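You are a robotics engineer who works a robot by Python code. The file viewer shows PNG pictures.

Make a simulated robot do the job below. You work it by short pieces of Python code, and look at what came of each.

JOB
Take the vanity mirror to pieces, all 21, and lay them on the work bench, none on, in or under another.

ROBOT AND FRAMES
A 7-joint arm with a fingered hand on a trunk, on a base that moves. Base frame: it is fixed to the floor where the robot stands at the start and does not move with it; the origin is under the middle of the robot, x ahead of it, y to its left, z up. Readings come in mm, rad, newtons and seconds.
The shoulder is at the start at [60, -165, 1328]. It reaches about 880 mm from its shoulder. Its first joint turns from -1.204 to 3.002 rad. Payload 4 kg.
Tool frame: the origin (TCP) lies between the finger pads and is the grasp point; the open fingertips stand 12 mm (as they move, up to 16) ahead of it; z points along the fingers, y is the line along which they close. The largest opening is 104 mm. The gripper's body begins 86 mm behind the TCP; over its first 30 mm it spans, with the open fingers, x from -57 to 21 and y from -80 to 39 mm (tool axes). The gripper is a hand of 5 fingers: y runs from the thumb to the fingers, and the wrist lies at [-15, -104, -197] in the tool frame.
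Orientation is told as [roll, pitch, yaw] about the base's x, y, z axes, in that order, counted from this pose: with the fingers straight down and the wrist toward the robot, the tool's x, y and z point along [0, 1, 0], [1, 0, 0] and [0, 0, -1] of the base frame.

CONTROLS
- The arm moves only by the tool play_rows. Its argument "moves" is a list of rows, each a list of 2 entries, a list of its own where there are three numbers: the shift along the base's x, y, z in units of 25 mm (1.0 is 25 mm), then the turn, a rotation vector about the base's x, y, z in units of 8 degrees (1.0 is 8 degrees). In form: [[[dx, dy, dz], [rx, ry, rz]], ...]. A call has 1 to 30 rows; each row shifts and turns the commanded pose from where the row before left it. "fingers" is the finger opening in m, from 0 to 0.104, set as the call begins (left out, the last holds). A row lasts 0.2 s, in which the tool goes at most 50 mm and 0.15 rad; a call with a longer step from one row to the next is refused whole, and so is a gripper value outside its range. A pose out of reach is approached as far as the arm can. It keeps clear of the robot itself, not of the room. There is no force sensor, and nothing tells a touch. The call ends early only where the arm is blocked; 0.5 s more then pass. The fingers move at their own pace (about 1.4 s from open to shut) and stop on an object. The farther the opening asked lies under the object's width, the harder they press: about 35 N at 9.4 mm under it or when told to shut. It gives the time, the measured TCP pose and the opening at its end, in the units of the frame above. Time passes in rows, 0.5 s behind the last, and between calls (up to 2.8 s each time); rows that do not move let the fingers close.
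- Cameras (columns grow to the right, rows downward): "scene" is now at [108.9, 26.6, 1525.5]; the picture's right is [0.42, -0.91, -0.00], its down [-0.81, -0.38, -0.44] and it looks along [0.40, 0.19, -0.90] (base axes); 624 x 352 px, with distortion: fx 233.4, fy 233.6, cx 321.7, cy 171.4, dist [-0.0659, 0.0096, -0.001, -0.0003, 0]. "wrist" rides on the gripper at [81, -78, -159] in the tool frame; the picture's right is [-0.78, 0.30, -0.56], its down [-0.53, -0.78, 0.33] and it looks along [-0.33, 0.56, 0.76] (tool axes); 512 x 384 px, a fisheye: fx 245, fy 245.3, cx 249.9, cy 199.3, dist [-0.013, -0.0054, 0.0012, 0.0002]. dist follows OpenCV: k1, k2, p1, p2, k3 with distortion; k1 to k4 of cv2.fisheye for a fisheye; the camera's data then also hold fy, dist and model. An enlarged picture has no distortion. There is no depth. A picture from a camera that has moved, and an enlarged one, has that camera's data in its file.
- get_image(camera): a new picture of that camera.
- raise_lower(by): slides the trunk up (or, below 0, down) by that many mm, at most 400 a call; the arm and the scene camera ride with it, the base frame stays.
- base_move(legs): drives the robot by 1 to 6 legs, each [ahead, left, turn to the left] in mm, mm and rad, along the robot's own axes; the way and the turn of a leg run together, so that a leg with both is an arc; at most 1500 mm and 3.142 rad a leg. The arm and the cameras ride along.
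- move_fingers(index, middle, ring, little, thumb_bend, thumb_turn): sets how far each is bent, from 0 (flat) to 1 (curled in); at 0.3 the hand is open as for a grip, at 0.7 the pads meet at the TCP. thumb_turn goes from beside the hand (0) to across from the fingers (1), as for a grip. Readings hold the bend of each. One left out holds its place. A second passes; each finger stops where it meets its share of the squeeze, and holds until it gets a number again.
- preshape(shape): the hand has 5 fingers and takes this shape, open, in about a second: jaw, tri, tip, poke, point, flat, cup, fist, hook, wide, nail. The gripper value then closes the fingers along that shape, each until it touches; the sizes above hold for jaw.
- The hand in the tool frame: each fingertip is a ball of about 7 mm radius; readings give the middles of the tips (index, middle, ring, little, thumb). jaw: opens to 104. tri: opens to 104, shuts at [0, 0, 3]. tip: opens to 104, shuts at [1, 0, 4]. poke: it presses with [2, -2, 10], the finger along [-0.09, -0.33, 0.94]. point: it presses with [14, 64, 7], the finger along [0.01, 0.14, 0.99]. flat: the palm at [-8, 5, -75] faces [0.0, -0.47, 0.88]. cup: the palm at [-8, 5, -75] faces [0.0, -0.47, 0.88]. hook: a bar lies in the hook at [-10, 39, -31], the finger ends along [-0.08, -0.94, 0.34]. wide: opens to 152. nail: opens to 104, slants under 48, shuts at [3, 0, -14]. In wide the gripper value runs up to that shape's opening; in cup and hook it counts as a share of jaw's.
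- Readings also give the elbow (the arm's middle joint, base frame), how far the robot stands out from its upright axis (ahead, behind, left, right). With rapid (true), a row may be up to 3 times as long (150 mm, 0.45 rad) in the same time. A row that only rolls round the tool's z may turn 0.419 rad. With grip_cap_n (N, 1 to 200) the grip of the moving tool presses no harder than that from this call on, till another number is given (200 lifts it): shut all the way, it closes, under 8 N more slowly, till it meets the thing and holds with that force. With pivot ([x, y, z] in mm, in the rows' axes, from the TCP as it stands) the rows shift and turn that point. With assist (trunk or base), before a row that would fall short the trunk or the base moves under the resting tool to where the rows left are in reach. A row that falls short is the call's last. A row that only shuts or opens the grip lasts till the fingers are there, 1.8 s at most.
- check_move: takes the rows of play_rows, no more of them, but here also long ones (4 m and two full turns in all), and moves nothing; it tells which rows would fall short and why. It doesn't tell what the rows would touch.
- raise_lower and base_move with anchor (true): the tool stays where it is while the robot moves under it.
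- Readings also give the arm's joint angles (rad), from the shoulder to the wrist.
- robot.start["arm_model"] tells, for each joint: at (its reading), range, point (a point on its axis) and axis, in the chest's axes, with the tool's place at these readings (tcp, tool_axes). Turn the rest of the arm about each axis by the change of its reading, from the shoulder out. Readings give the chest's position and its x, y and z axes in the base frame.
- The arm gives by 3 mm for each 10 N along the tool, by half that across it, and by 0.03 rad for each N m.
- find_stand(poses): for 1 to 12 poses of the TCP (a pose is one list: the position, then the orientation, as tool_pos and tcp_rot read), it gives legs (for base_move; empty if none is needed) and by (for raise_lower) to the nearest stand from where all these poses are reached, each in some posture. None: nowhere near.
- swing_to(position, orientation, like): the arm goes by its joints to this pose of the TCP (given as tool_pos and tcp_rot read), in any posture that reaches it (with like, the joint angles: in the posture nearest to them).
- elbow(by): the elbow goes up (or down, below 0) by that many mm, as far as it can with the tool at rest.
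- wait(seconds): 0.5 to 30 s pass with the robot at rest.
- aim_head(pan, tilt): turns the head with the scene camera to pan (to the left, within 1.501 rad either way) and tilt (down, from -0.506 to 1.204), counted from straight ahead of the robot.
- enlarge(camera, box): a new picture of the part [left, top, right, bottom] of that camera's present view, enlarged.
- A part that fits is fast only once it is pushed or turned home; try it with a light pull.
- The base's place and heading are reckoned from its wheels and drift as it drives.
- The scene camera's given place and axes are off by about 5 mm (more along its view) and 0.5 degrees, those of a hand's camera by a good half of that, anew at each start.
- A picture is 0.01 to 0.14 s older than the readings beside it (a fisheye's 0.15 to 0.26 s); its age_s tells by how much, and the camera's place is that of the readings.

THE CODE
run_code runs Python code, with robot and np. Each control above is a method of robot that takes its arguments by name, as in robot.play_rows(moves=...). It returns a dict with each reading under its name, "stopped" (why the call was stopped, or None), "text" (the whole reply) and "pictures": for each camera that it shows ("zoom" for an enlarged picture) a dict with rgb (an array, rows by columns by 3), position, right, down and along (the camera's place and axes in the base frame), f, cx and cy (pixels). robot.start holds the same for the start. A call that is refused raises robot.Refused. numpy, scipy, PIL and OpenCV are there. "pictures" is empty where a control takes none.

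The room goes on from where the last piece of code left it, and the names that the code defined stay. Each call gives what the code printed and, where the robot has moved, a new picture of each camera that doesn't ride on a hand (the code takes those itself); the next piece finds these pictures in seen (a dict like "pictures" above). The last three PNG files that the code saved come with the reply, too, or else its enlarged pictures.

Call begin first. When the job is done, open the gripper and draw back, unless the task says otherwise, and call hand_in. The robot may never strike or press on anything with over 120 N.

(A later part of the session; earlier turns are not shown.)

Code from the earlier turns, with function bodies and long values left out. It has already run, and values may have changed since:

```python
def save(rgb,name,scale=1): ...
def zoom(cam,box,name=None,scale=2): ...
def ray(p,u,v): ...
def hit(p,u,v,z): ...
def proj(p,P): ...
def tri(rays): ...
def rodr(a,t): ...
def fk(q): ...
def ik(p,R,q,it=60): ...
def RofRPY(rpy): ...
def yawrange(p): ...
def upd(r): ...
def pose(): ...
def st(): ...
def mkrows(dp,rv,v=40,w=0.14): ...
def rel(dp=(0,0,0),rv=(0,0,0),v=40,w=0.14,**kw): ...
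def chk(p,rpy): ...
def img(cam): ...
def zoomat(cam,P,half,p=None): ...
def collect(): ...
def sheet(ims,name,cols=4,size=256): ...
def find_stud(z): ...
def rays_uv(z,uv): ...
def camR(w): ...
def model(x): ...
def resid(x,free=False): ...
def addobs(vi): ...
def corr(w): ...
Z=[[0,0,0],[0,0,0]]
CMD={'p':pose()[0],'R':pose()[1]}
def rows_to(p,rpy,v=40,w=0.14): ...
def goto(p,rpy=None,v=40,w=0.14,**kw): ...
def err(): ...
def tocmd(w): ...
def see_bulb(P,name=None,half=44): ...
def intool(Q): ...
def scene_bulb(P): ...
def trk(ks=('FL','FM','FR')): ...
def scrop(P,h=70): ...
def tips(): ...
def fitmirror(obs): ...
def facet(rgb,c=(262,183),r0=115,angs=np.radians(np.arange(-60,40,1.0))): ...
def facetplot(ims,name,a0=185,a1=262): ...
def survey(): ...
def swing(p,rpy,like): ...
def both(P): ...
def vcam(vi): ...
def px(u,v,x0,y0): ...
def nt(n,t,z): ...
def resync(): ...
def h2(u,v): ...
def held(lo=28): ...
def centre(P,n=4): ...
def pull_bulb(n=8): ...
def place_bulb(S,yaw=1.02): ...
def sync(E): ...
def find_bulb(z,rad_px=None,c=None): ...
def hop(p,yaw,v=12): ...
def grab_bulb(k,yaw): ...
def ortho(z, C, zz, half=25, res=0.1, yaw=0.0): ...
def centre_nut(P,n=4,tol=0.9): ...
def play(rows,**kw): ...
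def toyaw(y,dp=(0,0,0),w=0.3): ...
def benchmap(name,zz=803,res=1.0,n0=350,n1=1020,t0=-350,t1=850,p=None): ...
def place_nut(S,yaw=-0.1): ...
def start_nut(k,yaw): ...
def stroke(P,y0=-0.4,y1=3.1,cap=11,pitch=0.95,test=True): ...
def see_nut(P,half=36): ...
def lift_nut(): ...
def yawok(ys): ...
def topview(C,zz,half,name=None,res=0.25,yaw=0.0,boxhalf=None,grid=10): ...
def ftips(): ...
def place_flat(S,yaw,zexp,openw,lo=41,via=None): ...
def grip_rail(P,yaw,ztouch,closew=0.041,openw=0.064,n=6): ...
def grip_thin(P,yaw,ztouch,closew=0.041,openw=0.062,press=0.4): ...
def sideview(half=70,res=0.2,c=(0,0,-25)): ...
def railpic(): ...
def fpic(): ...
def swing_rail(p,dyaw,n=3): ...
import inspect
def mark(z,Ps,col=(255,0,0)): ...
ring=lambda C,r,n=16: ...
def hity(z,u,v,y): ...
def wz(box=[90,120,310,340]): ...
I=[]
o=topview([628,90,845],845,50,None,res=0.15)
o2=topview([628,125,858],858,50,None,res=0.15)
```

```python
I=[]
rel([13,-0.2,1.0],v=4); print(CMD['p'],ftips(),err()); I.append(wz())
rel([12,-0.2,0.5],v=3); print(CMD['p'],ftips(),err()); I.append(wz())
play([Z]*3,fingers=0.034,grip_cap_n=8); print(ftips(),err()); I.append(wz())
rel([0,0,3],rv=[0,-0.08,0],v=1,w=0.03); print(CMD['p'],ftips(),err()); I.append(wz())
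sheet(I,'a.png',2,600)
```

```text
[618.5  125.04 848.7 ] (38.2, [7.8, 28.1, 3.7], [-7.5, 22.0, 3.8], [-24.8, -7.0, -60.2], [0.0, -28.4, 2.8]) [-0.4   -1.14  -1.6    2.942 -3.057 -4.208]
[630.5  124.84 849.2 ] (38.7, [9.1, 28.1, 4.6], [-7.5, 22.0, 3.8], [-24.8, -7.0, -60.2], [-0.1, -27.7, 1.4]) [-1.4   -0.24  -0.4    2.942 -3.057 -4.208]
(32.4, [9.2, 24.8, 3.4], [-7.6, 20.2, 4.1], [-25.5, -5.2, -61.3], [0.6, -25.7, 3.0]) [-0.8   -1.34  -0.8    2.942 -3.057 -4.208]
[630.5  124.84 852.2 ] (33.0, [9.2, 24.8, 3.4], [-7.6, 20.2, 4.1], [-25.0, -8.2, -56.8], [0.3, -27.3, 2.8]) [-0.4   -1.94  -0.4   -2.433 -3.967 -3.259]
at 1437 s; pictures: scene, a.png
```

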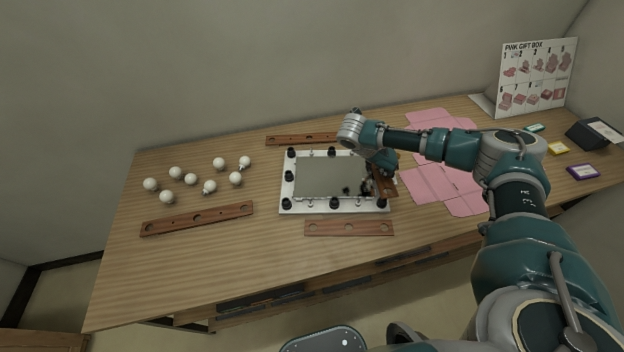

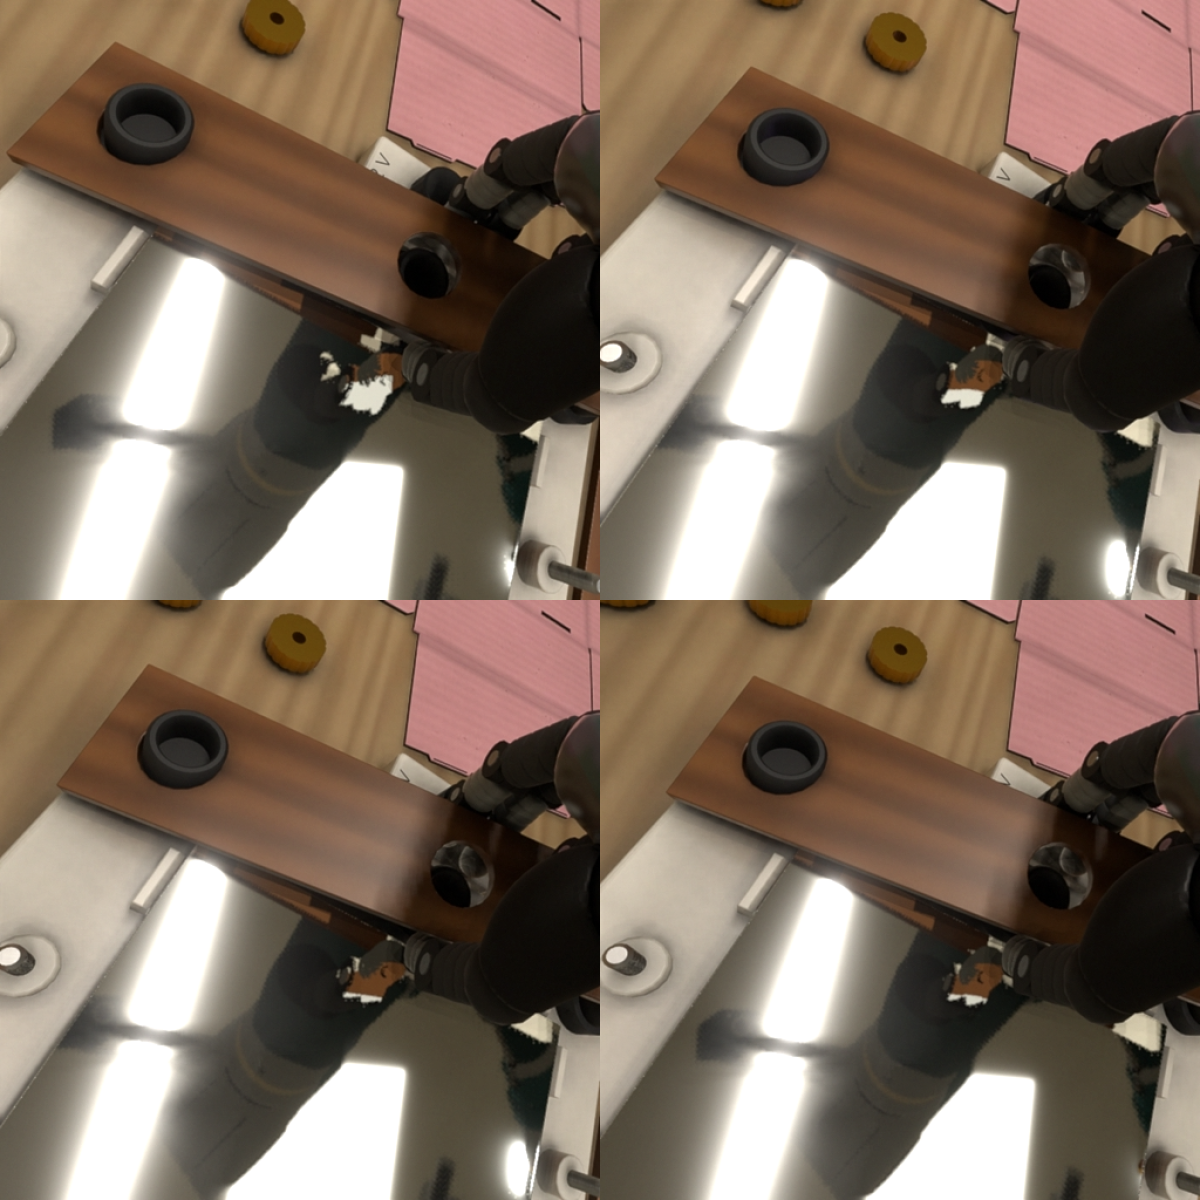

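```python
a=zoom('wrist',[210,170,310,270]); c=zoom('wrist',[100,130,220,250]); z=zoomat('scene',[600,125,860],45)
sheet([np.clip(a['rgb']*2.0,0,255).astype(np.uint8),np.clip(c['rgb']*1.5,0,255).astype(np.uint8)],'a.png',2,512); save(np.clip(z['rgb']*1.5,0,255).astype(np.uint8),'b.png',2)
```

```text
at 1437 s; pictures: a.png, b.png
```

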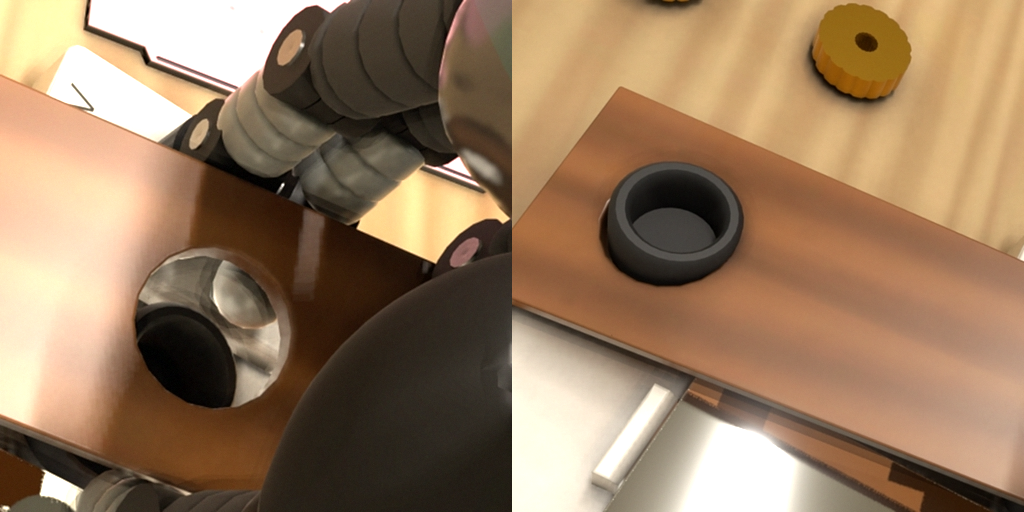

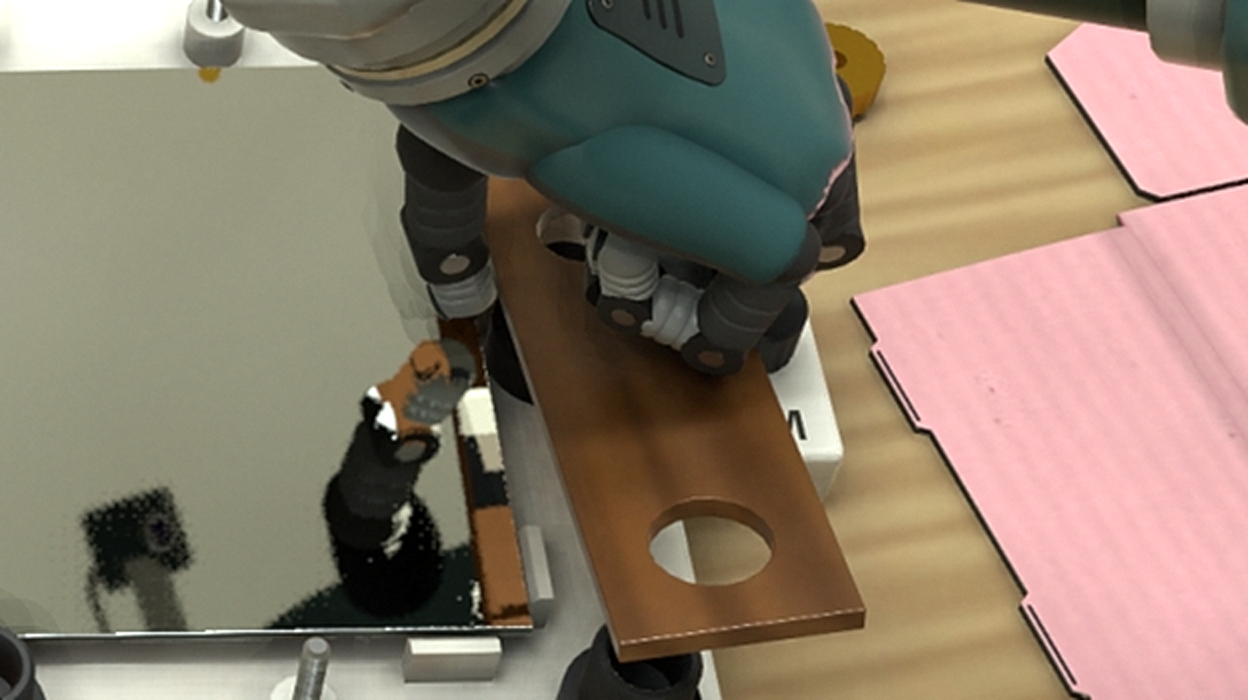

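```python
print('mid',hity(a,213,327,124.5),hity(a,213,327,123),'far',hity(c,672-512,226,123),'far socket top',hity(c,676-512,207,123))
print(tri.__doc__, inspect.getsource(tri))
o,d=ray(z,356,270); print('near',[o+d*(y-o[1])/d[1] for y in(122,126,130)])
print(pose(),ftips())
```

```text
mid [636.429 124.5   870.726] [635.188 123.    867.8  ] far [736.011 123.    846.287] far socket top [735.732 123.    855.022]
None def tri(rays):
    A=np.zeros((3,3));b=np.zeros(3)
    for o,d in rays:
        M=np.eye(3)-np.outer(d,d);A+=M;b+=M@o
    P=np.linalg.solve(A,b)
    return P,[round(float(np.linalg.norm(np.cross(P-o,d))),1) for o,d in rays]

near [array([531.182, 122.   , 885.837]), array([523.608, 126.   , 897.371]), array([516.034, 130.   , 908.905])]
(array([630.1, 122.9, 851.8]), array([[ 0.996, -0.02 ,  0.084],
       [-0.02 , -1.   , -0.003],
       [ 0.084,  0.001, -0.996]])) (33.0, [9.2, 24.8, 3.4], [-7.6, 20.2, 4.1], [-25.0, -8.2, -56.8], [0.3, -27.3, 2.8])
at 1437 s; pictures: none, as the robot has not moved
```

```python
def wz(box=[120,140,300,320]): return np.clip(zoom('wrist',box)['rgb']*1.6,0,255).astype(np.uint8)
I=[]
rel([2,0.5,-4],rv=[0,0.08,0],v=1.5,w=0.03); print(CMD['p'],ftips(),err()); I.append(wz())
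play([Z]*3,fingers=0.040); print(ftips(),err()); I.append(wz())
rel([0,0,-2],v=1); print(CMD['p'],ftips(),err()); I.append(wz())
play([Z]*3,fingers=0.0445); print(ftips(),err()); I.append(wz())
sheet(I,'a.png',2,600)
```

```text
[632.5  125.34 848.2 ] (32.8, [9.2, 24.8, 3.4], [-7.6, 20.2, 4.1], [-25.0, -8.2, -56.8], [0.3, -27.3, 2.8]) [ 0.6   -2.34  -0.5   -1.149 -7.98  -3.2  ]
(39.5, [8.2, 28.5, 4.6], [-7.4, 23.3, 4.0], [-25.0, -8.2, -56.8], [0.4, -29.8, 3.3]) [ 0.7   -2.24  -0.5   -1.149 -7.98  -3.2  ]
[632.5  125.34 846.2 ] (39.4, [8.2, 28.5, 4.6], [-7.4, 23.3, 4.0], [-25.0, -8.2, -56.8], [0.4, -29.8, 3.3]) [-0.1   -1.44  -0.7   -1.149 -7.98  -3.2  ]
(42.6, [8.8, 30.4, 5.1], [-8.3, 26.4, 4.5], [-25.0, -8.2, -56.8], [-0.1, -32.1, 2.0]) [ 0.    -0.94  -0.5   -1.149 -7.98  -3.2  ]
at 1441 s; pictures: scene, a.png
```

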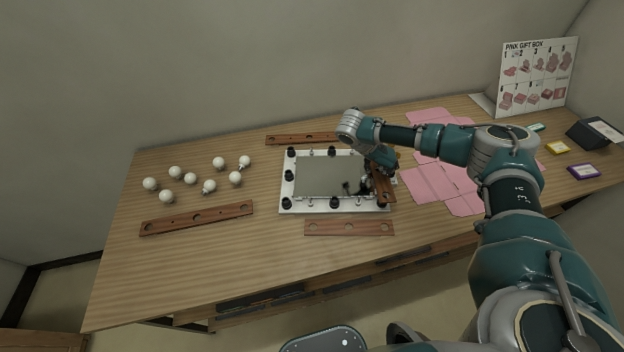

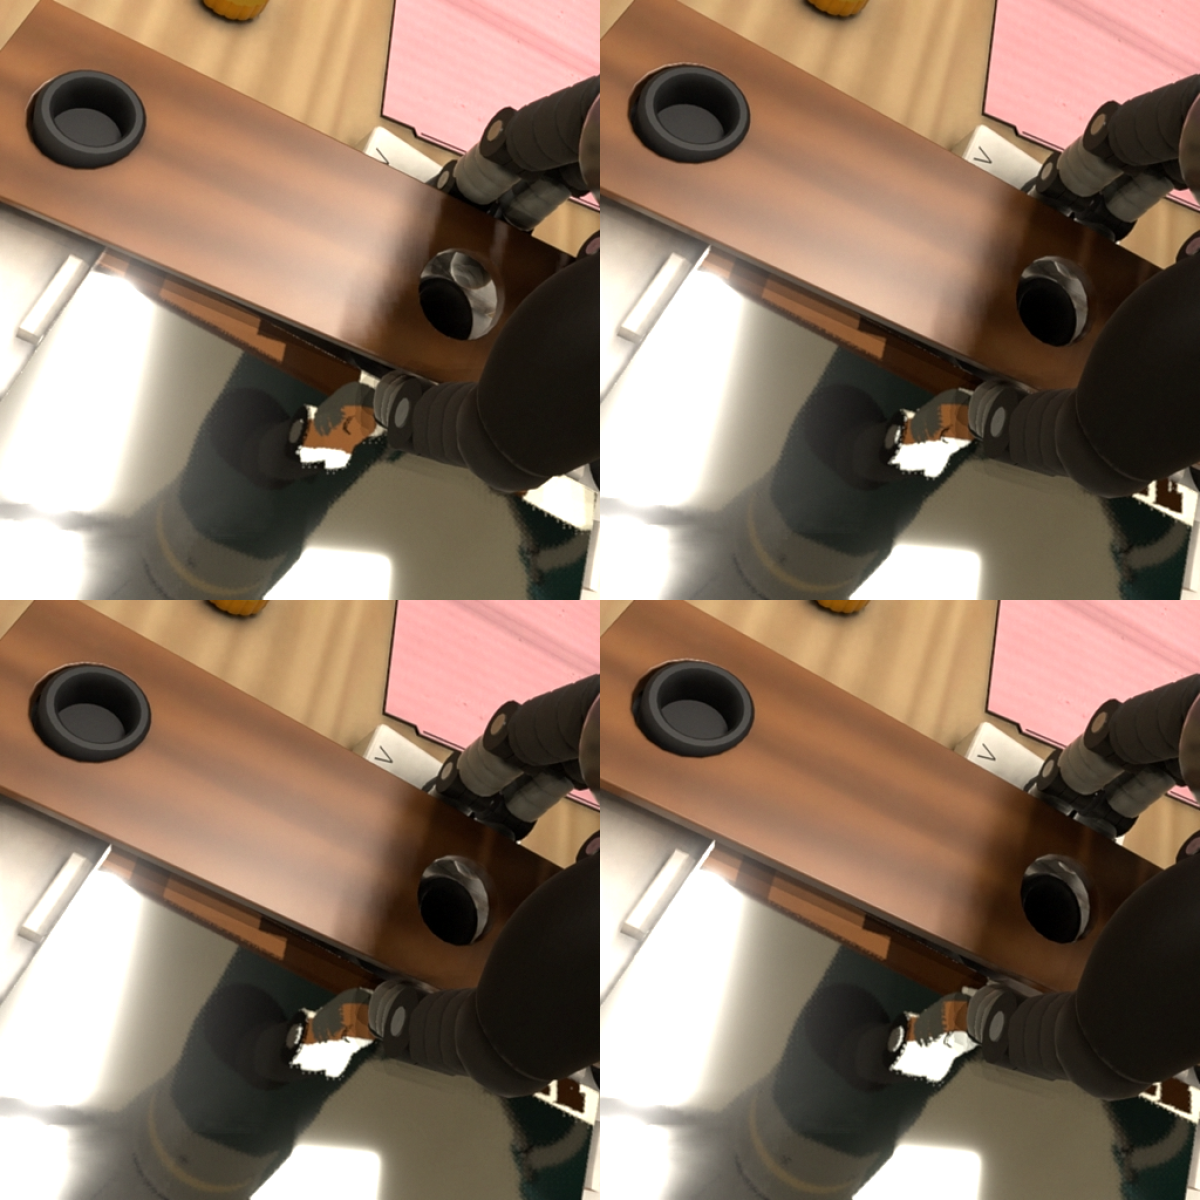

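```python
I=[]
play([Z]*3,fingers=0.053); print(ftips(),err()); I.append(wz())
rel([0,0,5],v=2); play([Z]*2,fingers=0.060); rel([0,0,6],v=3); print(CMD['p'],ftips(),err()); I.append(wz())
a=zoom('wrist',[120,140,300,320]); z=zoomat('scene',[600,125,860],45)
save(np.clip(a['rgb']*1.8,0,255).astype(np.uint8),'a.png',2); save(np.clip(z['rgb']*1.5,0,255).astype(np.uint8),'b.png',2)
```

```text
(52.1, [8.8, 33.6, 3.4], [-8.8, 31.8, 4.2], [-25.3, -7.2, -55.2], [0.2, -35.0, 3.0]) [ 1.2    2.36   1.3    1.871 -8.031  1.788]
[632.5  125.34 857.2 ] (61.2, [9.0, 37.5, 3.5], [-9.1, 37.4, 4.0], [-25.3, -7.2, -55.2], [-0.5, -37.5, 3.4]) [-0.1   -0.94  -0.3   -0.112 -5.999 -3.204]
at 1447 s; pictures: scene, a.png, b.png
```

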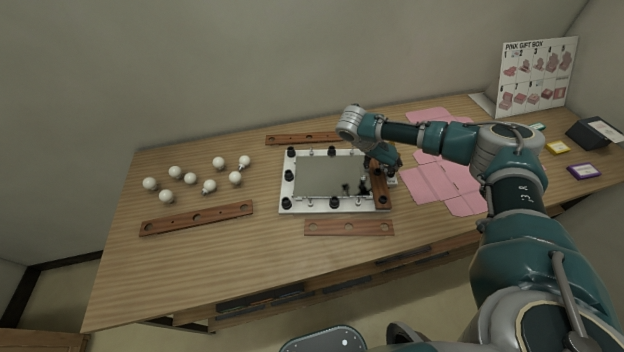

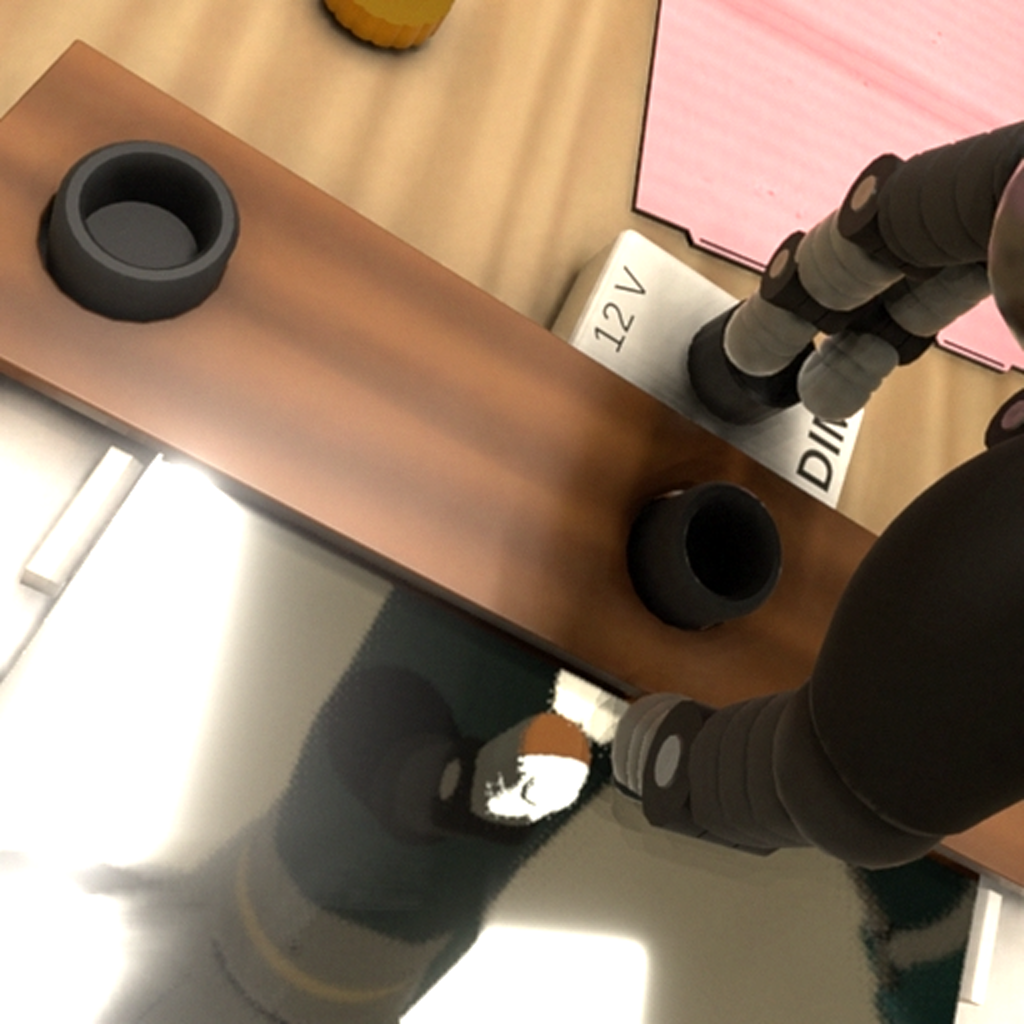

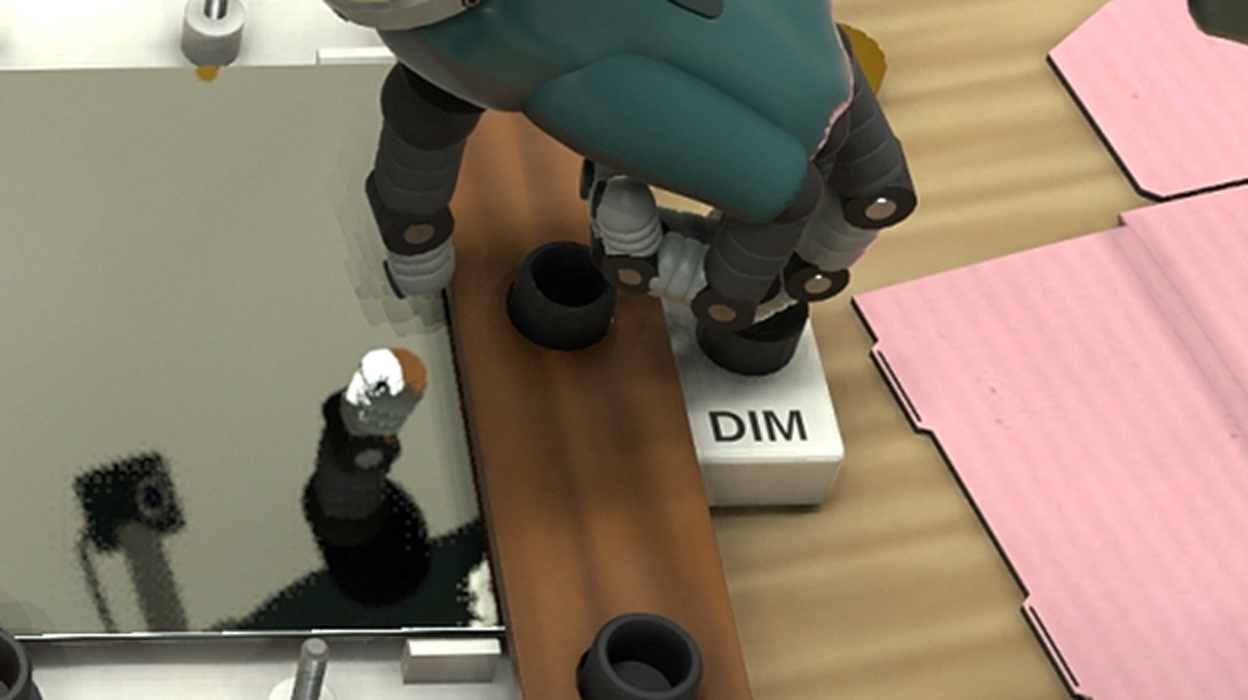

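```python
print('knob',tri([ray(corr(a),375,180),ray(z,379,158)]))
rel([0,0,14],v=6)
goto([525.5,126.6,871],[0,0,-1.587],v=20); E=[err()]
goto([525.5,126.6,858],v=6); E.append(err()); print(E); sync(E)
o=topview([526,126.6,837.5],837.5,45,None,res=0.15); o2=topview([526,126.6,852],852,45,None,res=0.15)
sheet([np.clip(o*1.5,0,255).astype(np.uint8),np.clip(o2*1.5,0,255).astype(np.uint8)],'a.png',2,600); print(ftips(),CMD['p'])
```

```text
knob (array([631.015,  78.589, 832.678]), [2.2, 2.2])
[array([-1.9  , -3.2  ,  1.   , -3.127, -6.944, -3.989]), array([-0.9  , -3.2  ,  0.4  , -1.047, -2.984,  1.001])]
(61.2, [9.0, 37.5, 3.5], [-9.1, 37.4, 4.0], [-25.3, -7.2, -55.2], [-0.5, -37.5, 3.4]) [524.1 123.4 858.7]
at 1450 s; pictures: scene, a.png
```

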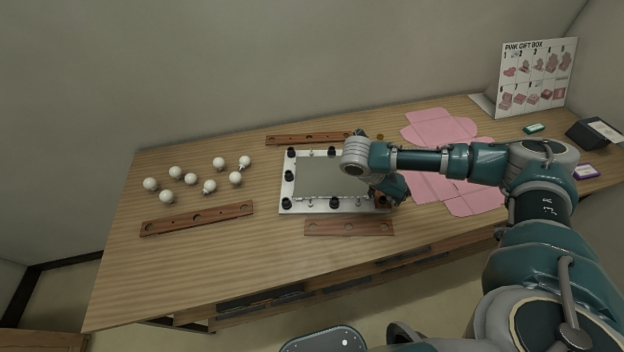

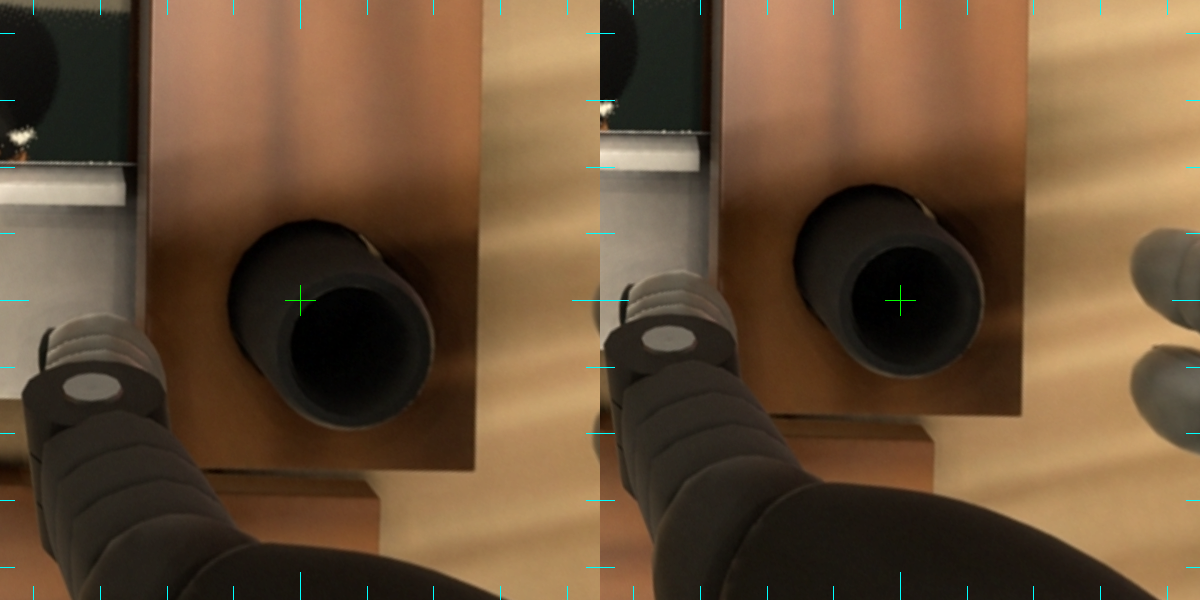

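```python
def wz(box=[90,120,310,340]): return np.clip(zoom('wrist',box)['rgb']*1.4,0,255).astype(np.uint8)
I=[]
goto([526,124.8,845],[0,0,-1.587],v=5); goto([526,124.8,830],v=4); print(ftips(),err()); I.append(wz())
play([Z]*4,fingers=0.041,grip_cap_n=8); print(ftips(),err()); I.append(wz())
rel([0,0,12],v=3); print(ftips(),err()); I.append(wz())
rel([0,0,15],v=3); print(ftips(),err()); I.append(wz())
sheet(I,'a.png',2,600)
```

```text
(61.2, [9.0, 37.5, 3.5], [-9.1, 37.4, 4.0], [-25.3, -7.2, -55.2], [-0.5, -37.5, 3.4]) [ 1.2    2.5   -1.1   -0.937  4.015  0.998]
(40.6, [7.3, 27.5, 4.3], [-9.1, 26.0, 3.3], [-24.7, -7.4, -59.5], [-0.2, -28.8, 3.3]) [ 1.2    2.5   -1.1    1.063  3.984  1.002]
(40.0, [7.3, 27.5, 4.3], [-8.6, 27.1, 4.0], [-25.3, -6.9, -57.5], [0.2, -29.5, 2.9]) [-0.3    1.9   -0.3   -0.937  4.015  0.998]
(40.2, [7.3, 27.5, 4.3], [-8.6, 27.1, 4.0], [-25.4, -6.8, -57.7], [-0.3, -28.9, 2.9]) [ 0.6    1.6   -0.3   -0.937  4.015  0.998]
at 1457 s; pictures: scene, a.png
```

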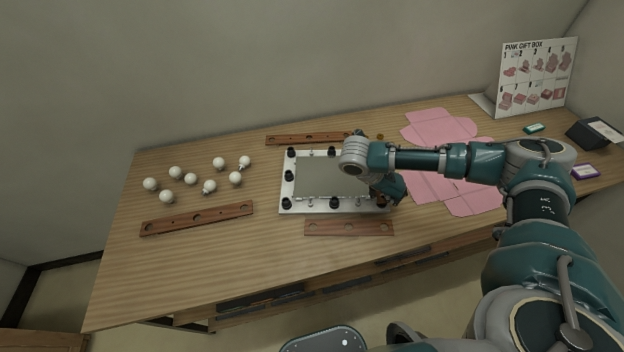

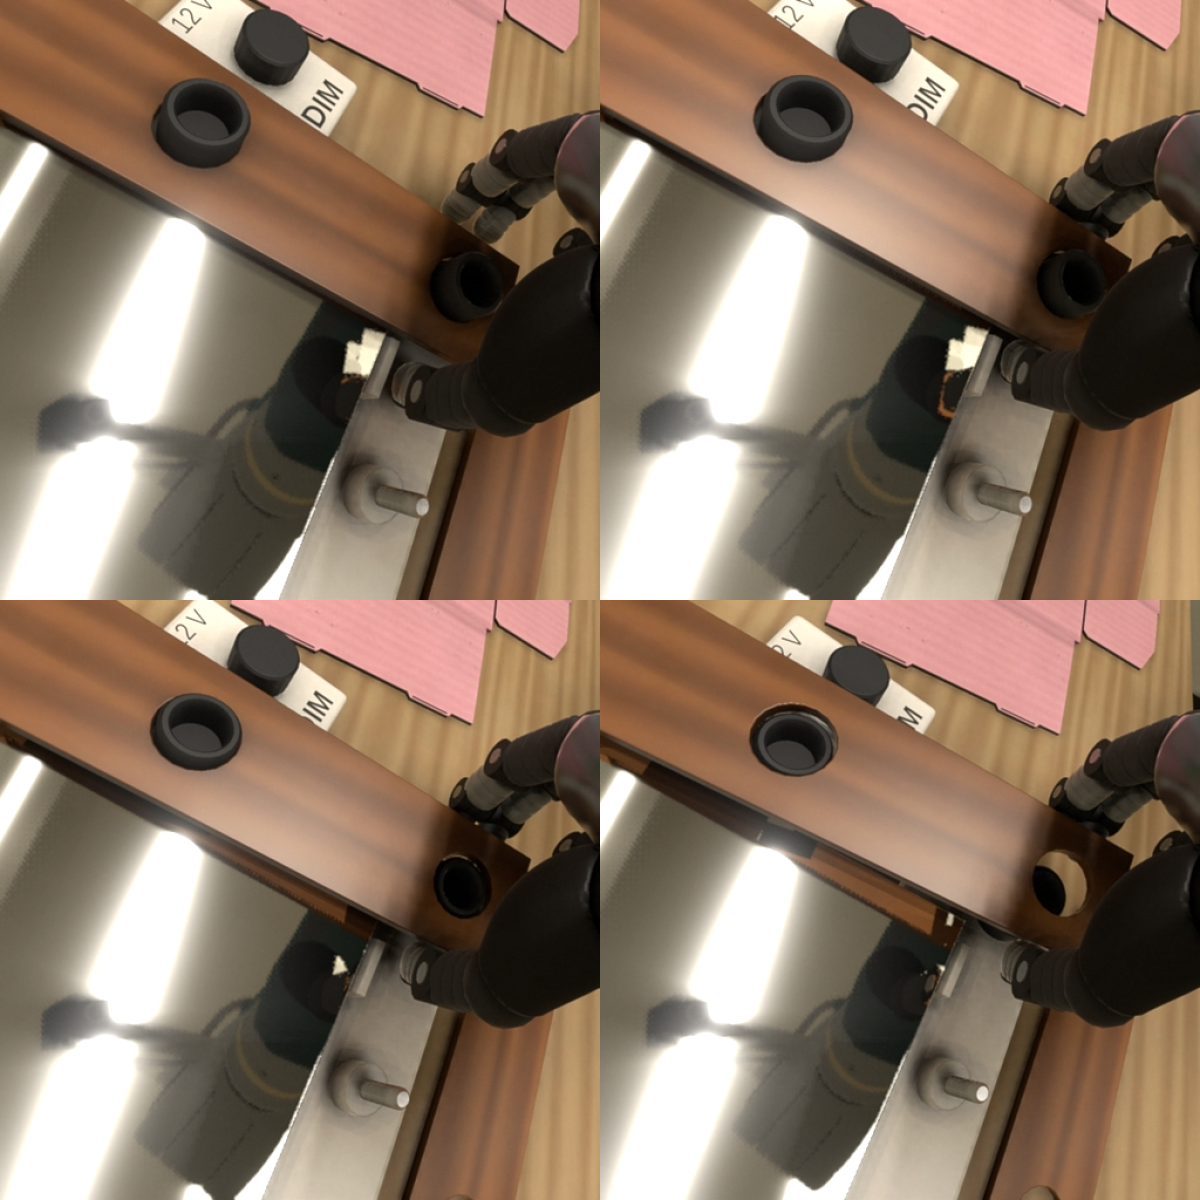

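```python
I=[]
rel([0,0,7],v=3); print(CMD['p'],ftips(),err()); I.append(wz())
for i in range(3):
    rel([27,-0.2,-4.5],v=4); print(CMD['p'],ftips(),err()); I.append(wz())
sheet(I,'a.png',2,600)
```

```text
[526.  124.8 864. ] (39.2, [7.3, 27.5, 4.3], [-8.6, 27.1, 4.0], [-25.4, -6.8, -57.7], [-0.3, -28.9, 2.9]) [ 0.7    2.    -0.4   -0.937  4.015  0.998]
[553.  124.6 859.5] (35.2, [8.2, 24.5, 3.3], [-9.5, 25.0, 4.6], [-25.4, -6.8, -57.7], [0.5, -26.8, 2.6]) [ 1.     1.7   -1.9   -0.937  4.015  0.998]
[580.  124.4 855. ] (35.0, [8.2, 24.5, 3.3], [-9.5, 25.0, 4.6], [-25.4, -6.8, -57.7], [0.5, -26.8, 2.6]) [ 1.8    2.3   -0.1   -0.937  4.015  0.998]
[607.  124.2 850.5] (35.0, [8.2, 24.5, 3.3], [-9.5, 25.0, 4.6], [-25.4, -6.8, -57.7], [0.5, -26.8, 2.6]) [ 2.1    4.2    1.3   -0.937  4.015  0.998]
at 1464 s; pictures: scene, a.png
```

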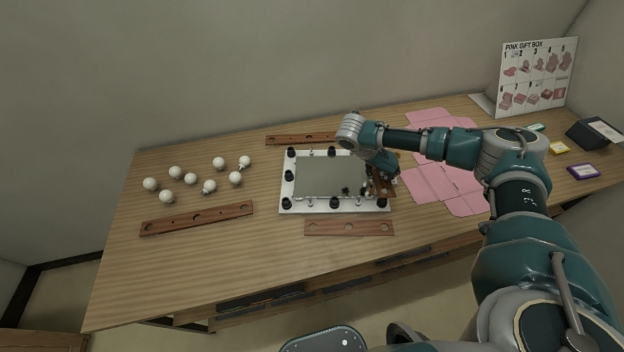

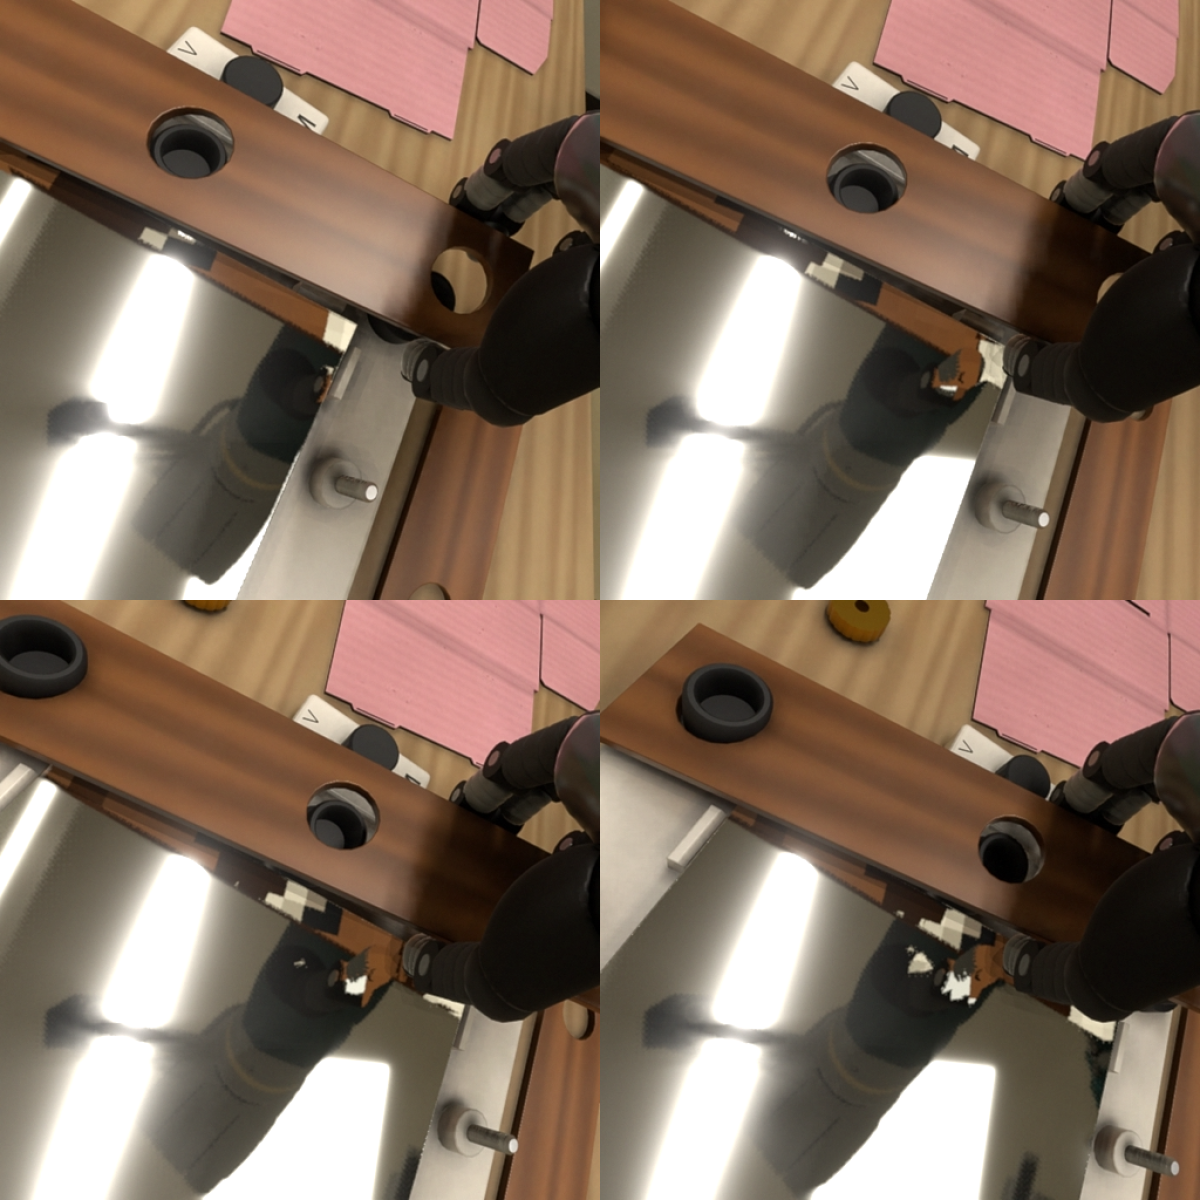

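```python
def wz(box=[110,130,310,330]): return np.clip(zoom('wrist',box)['rgb']*1.5,0,255).astype(np.uint8)
I=[]
for d in ([16,-0.6,-3],[8,-0.2,-0.5],[4,0,0],[0,0,4]):
    rel(d,v=2.5); print(CMD['p'],ftips(),err()); I.append(wz())
sheet(I,'a.png',2,600)
```

```text
[623.  123.6 847.5] (35.0, [8.2, 24.5, 3.3], [-9.5, 25.0, 4.6], [-25.4, -6.8, -57.7], [0.5, -26.8, 2.6]) [ 2.1    4.    -1.1   -0.937  4.015  0.998]
[631.  123.4 847. ] (34.6, [8.2, 24.5, 3.3], [-9.5, 25.0, 4.6], [-25.4, -6.8, -57.7], [0.5, -26.8, 2.6]) [ 2.6    2.6    1.    -0.937  4.015  0.998]
[635.  123.4 847. ] (34.6, [8.2, 24.5, 3.3], [-9.5, 25.0, 4.6], [-25.4, -6.8, -57.7], [0.5, -26.8, 2.6]) [ 3.2    2.1    1.3   -0.937  4.015  0.998]
[635.  123.4 851. ] (34.6, [8.2, 24.5, 3.3], [-9.5, 25.0, 4.6], [-25.4, -6.8, -57.7], [0.5, -26.8, 2.6]) [ 4.     1.7    0.5   -0.937  4.015  0.998]
at 1468 s; pictures: scene, a.png
```

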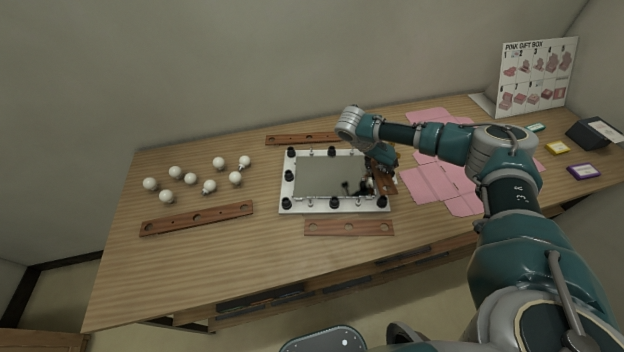

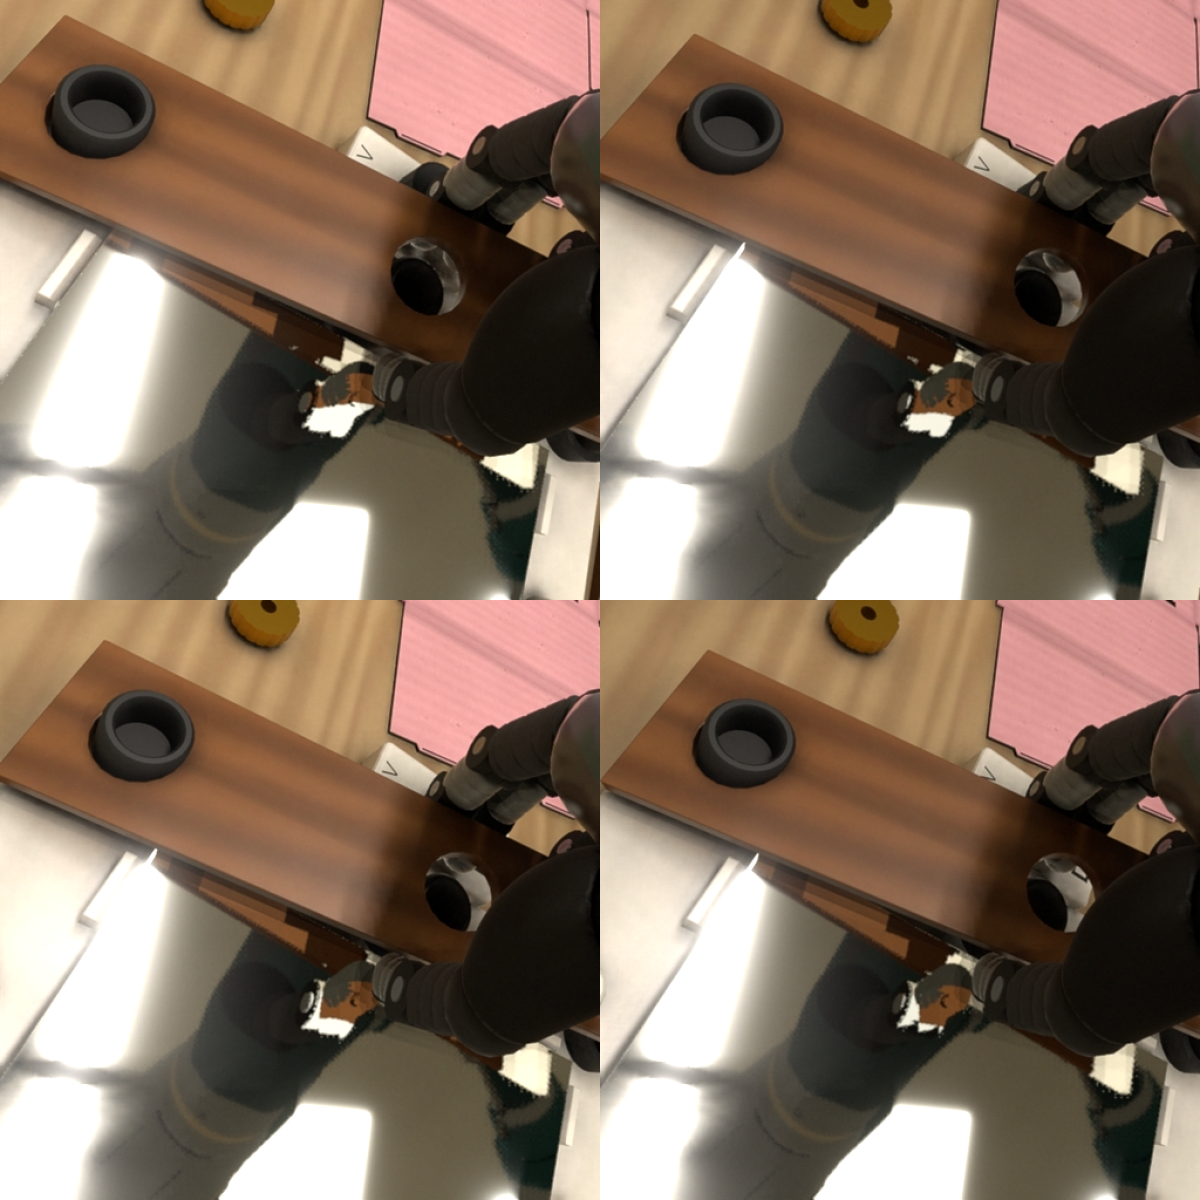

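```python
I=[]
for d,rv in (([3,0,-3],[0,0,0]),([-2,0,0],[0,-0.06,0]),([-2,0,0],[0,-0.06,0]),([-1.5,0,2],[0,-0.03,0])):
    rel(d,rv,v=1,w=0.03); print(CMD['p'],ftips(),err()); I.append(wz())
sheet(I,'a.png',2,600)
```

```text
[638.  123.4 848. ] (34.6, [8.2, 24.5, 3.3], [-9.5, 25.0, 4.6], [-25.4, -6.8, -57.7], [0.5, -26.8, 2.6]) [ 2.5    3.     0.5   -0.937  4.015  0.998]
[636.  123.4 848. ] (34.6, [8.2, 24.5, 3.3], [-9.5, 25.0, 4.6], [-25.4, -6.8, -57.7], [0.5, -26.8, 2.6]) [ 2.7    3.4   -0.2    2.106  4.96   0.981]
[634.  123.4 848. ] (34.6, [8.2, 24.5, 3.3], [-9.5, 25.0, 4.6], [-25.4, -6.8, -57.7], [0.5, -26.8, 2.6]) [1.6   2.7   1.1   2.105 2.953 1.892]
[632.5 123.4 850. ] (34.6, [8.2, 24.5, 3.3], [-9.5, 25.0, 4.6], [-25.4, -6.8, -57.7], [0.5, -26.8, 2.6]) [ 1.1    4.2   -0.6    3.672  5.924  0.843]
at 1471 s; pictures: scene, a.png
```

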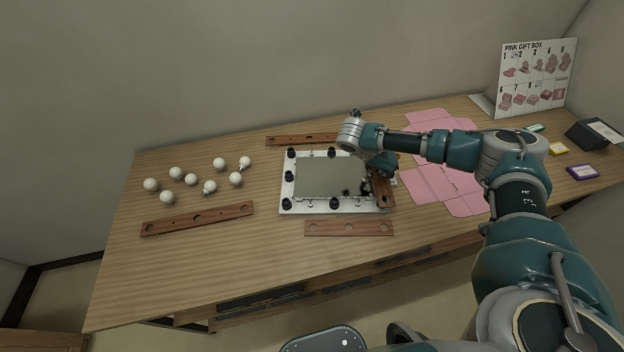

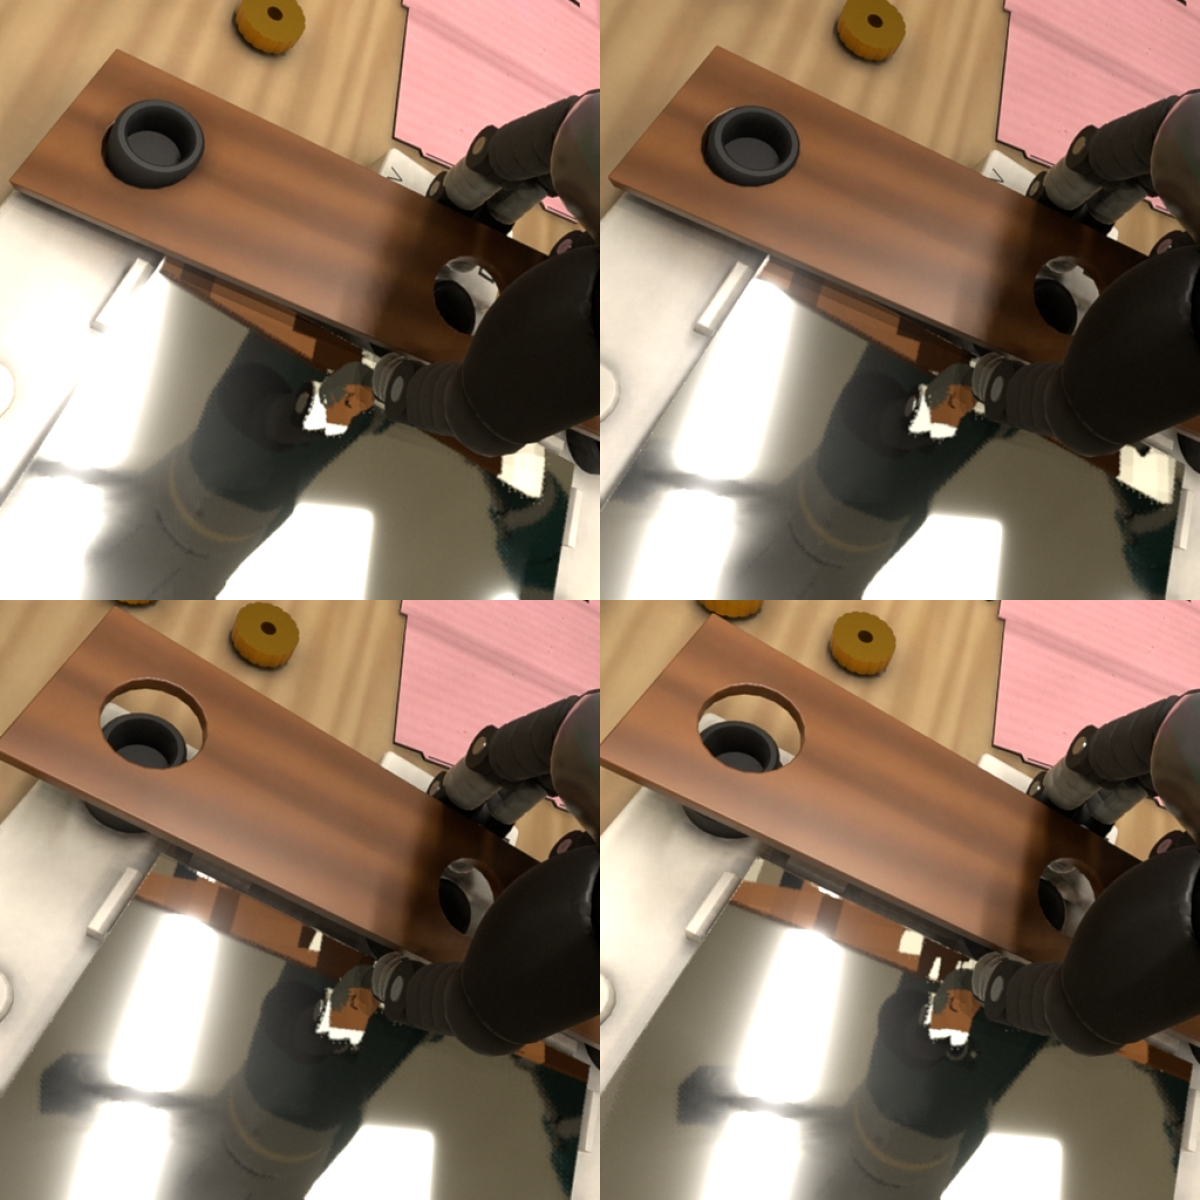

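```python
a=zoom('wrist',[110,130,310,330]); z=zoomat('scene',[600,125,860],45)
save(np.clip(a['rgb']*1.8,0,255).astype(np.uint8),'a.png',2); save(np.clip(z['rgb']*1.5,0,255).astype(np.uint8),'b.png',2)
```

```text
at 1471 s; pictures: a.png, b.png
```

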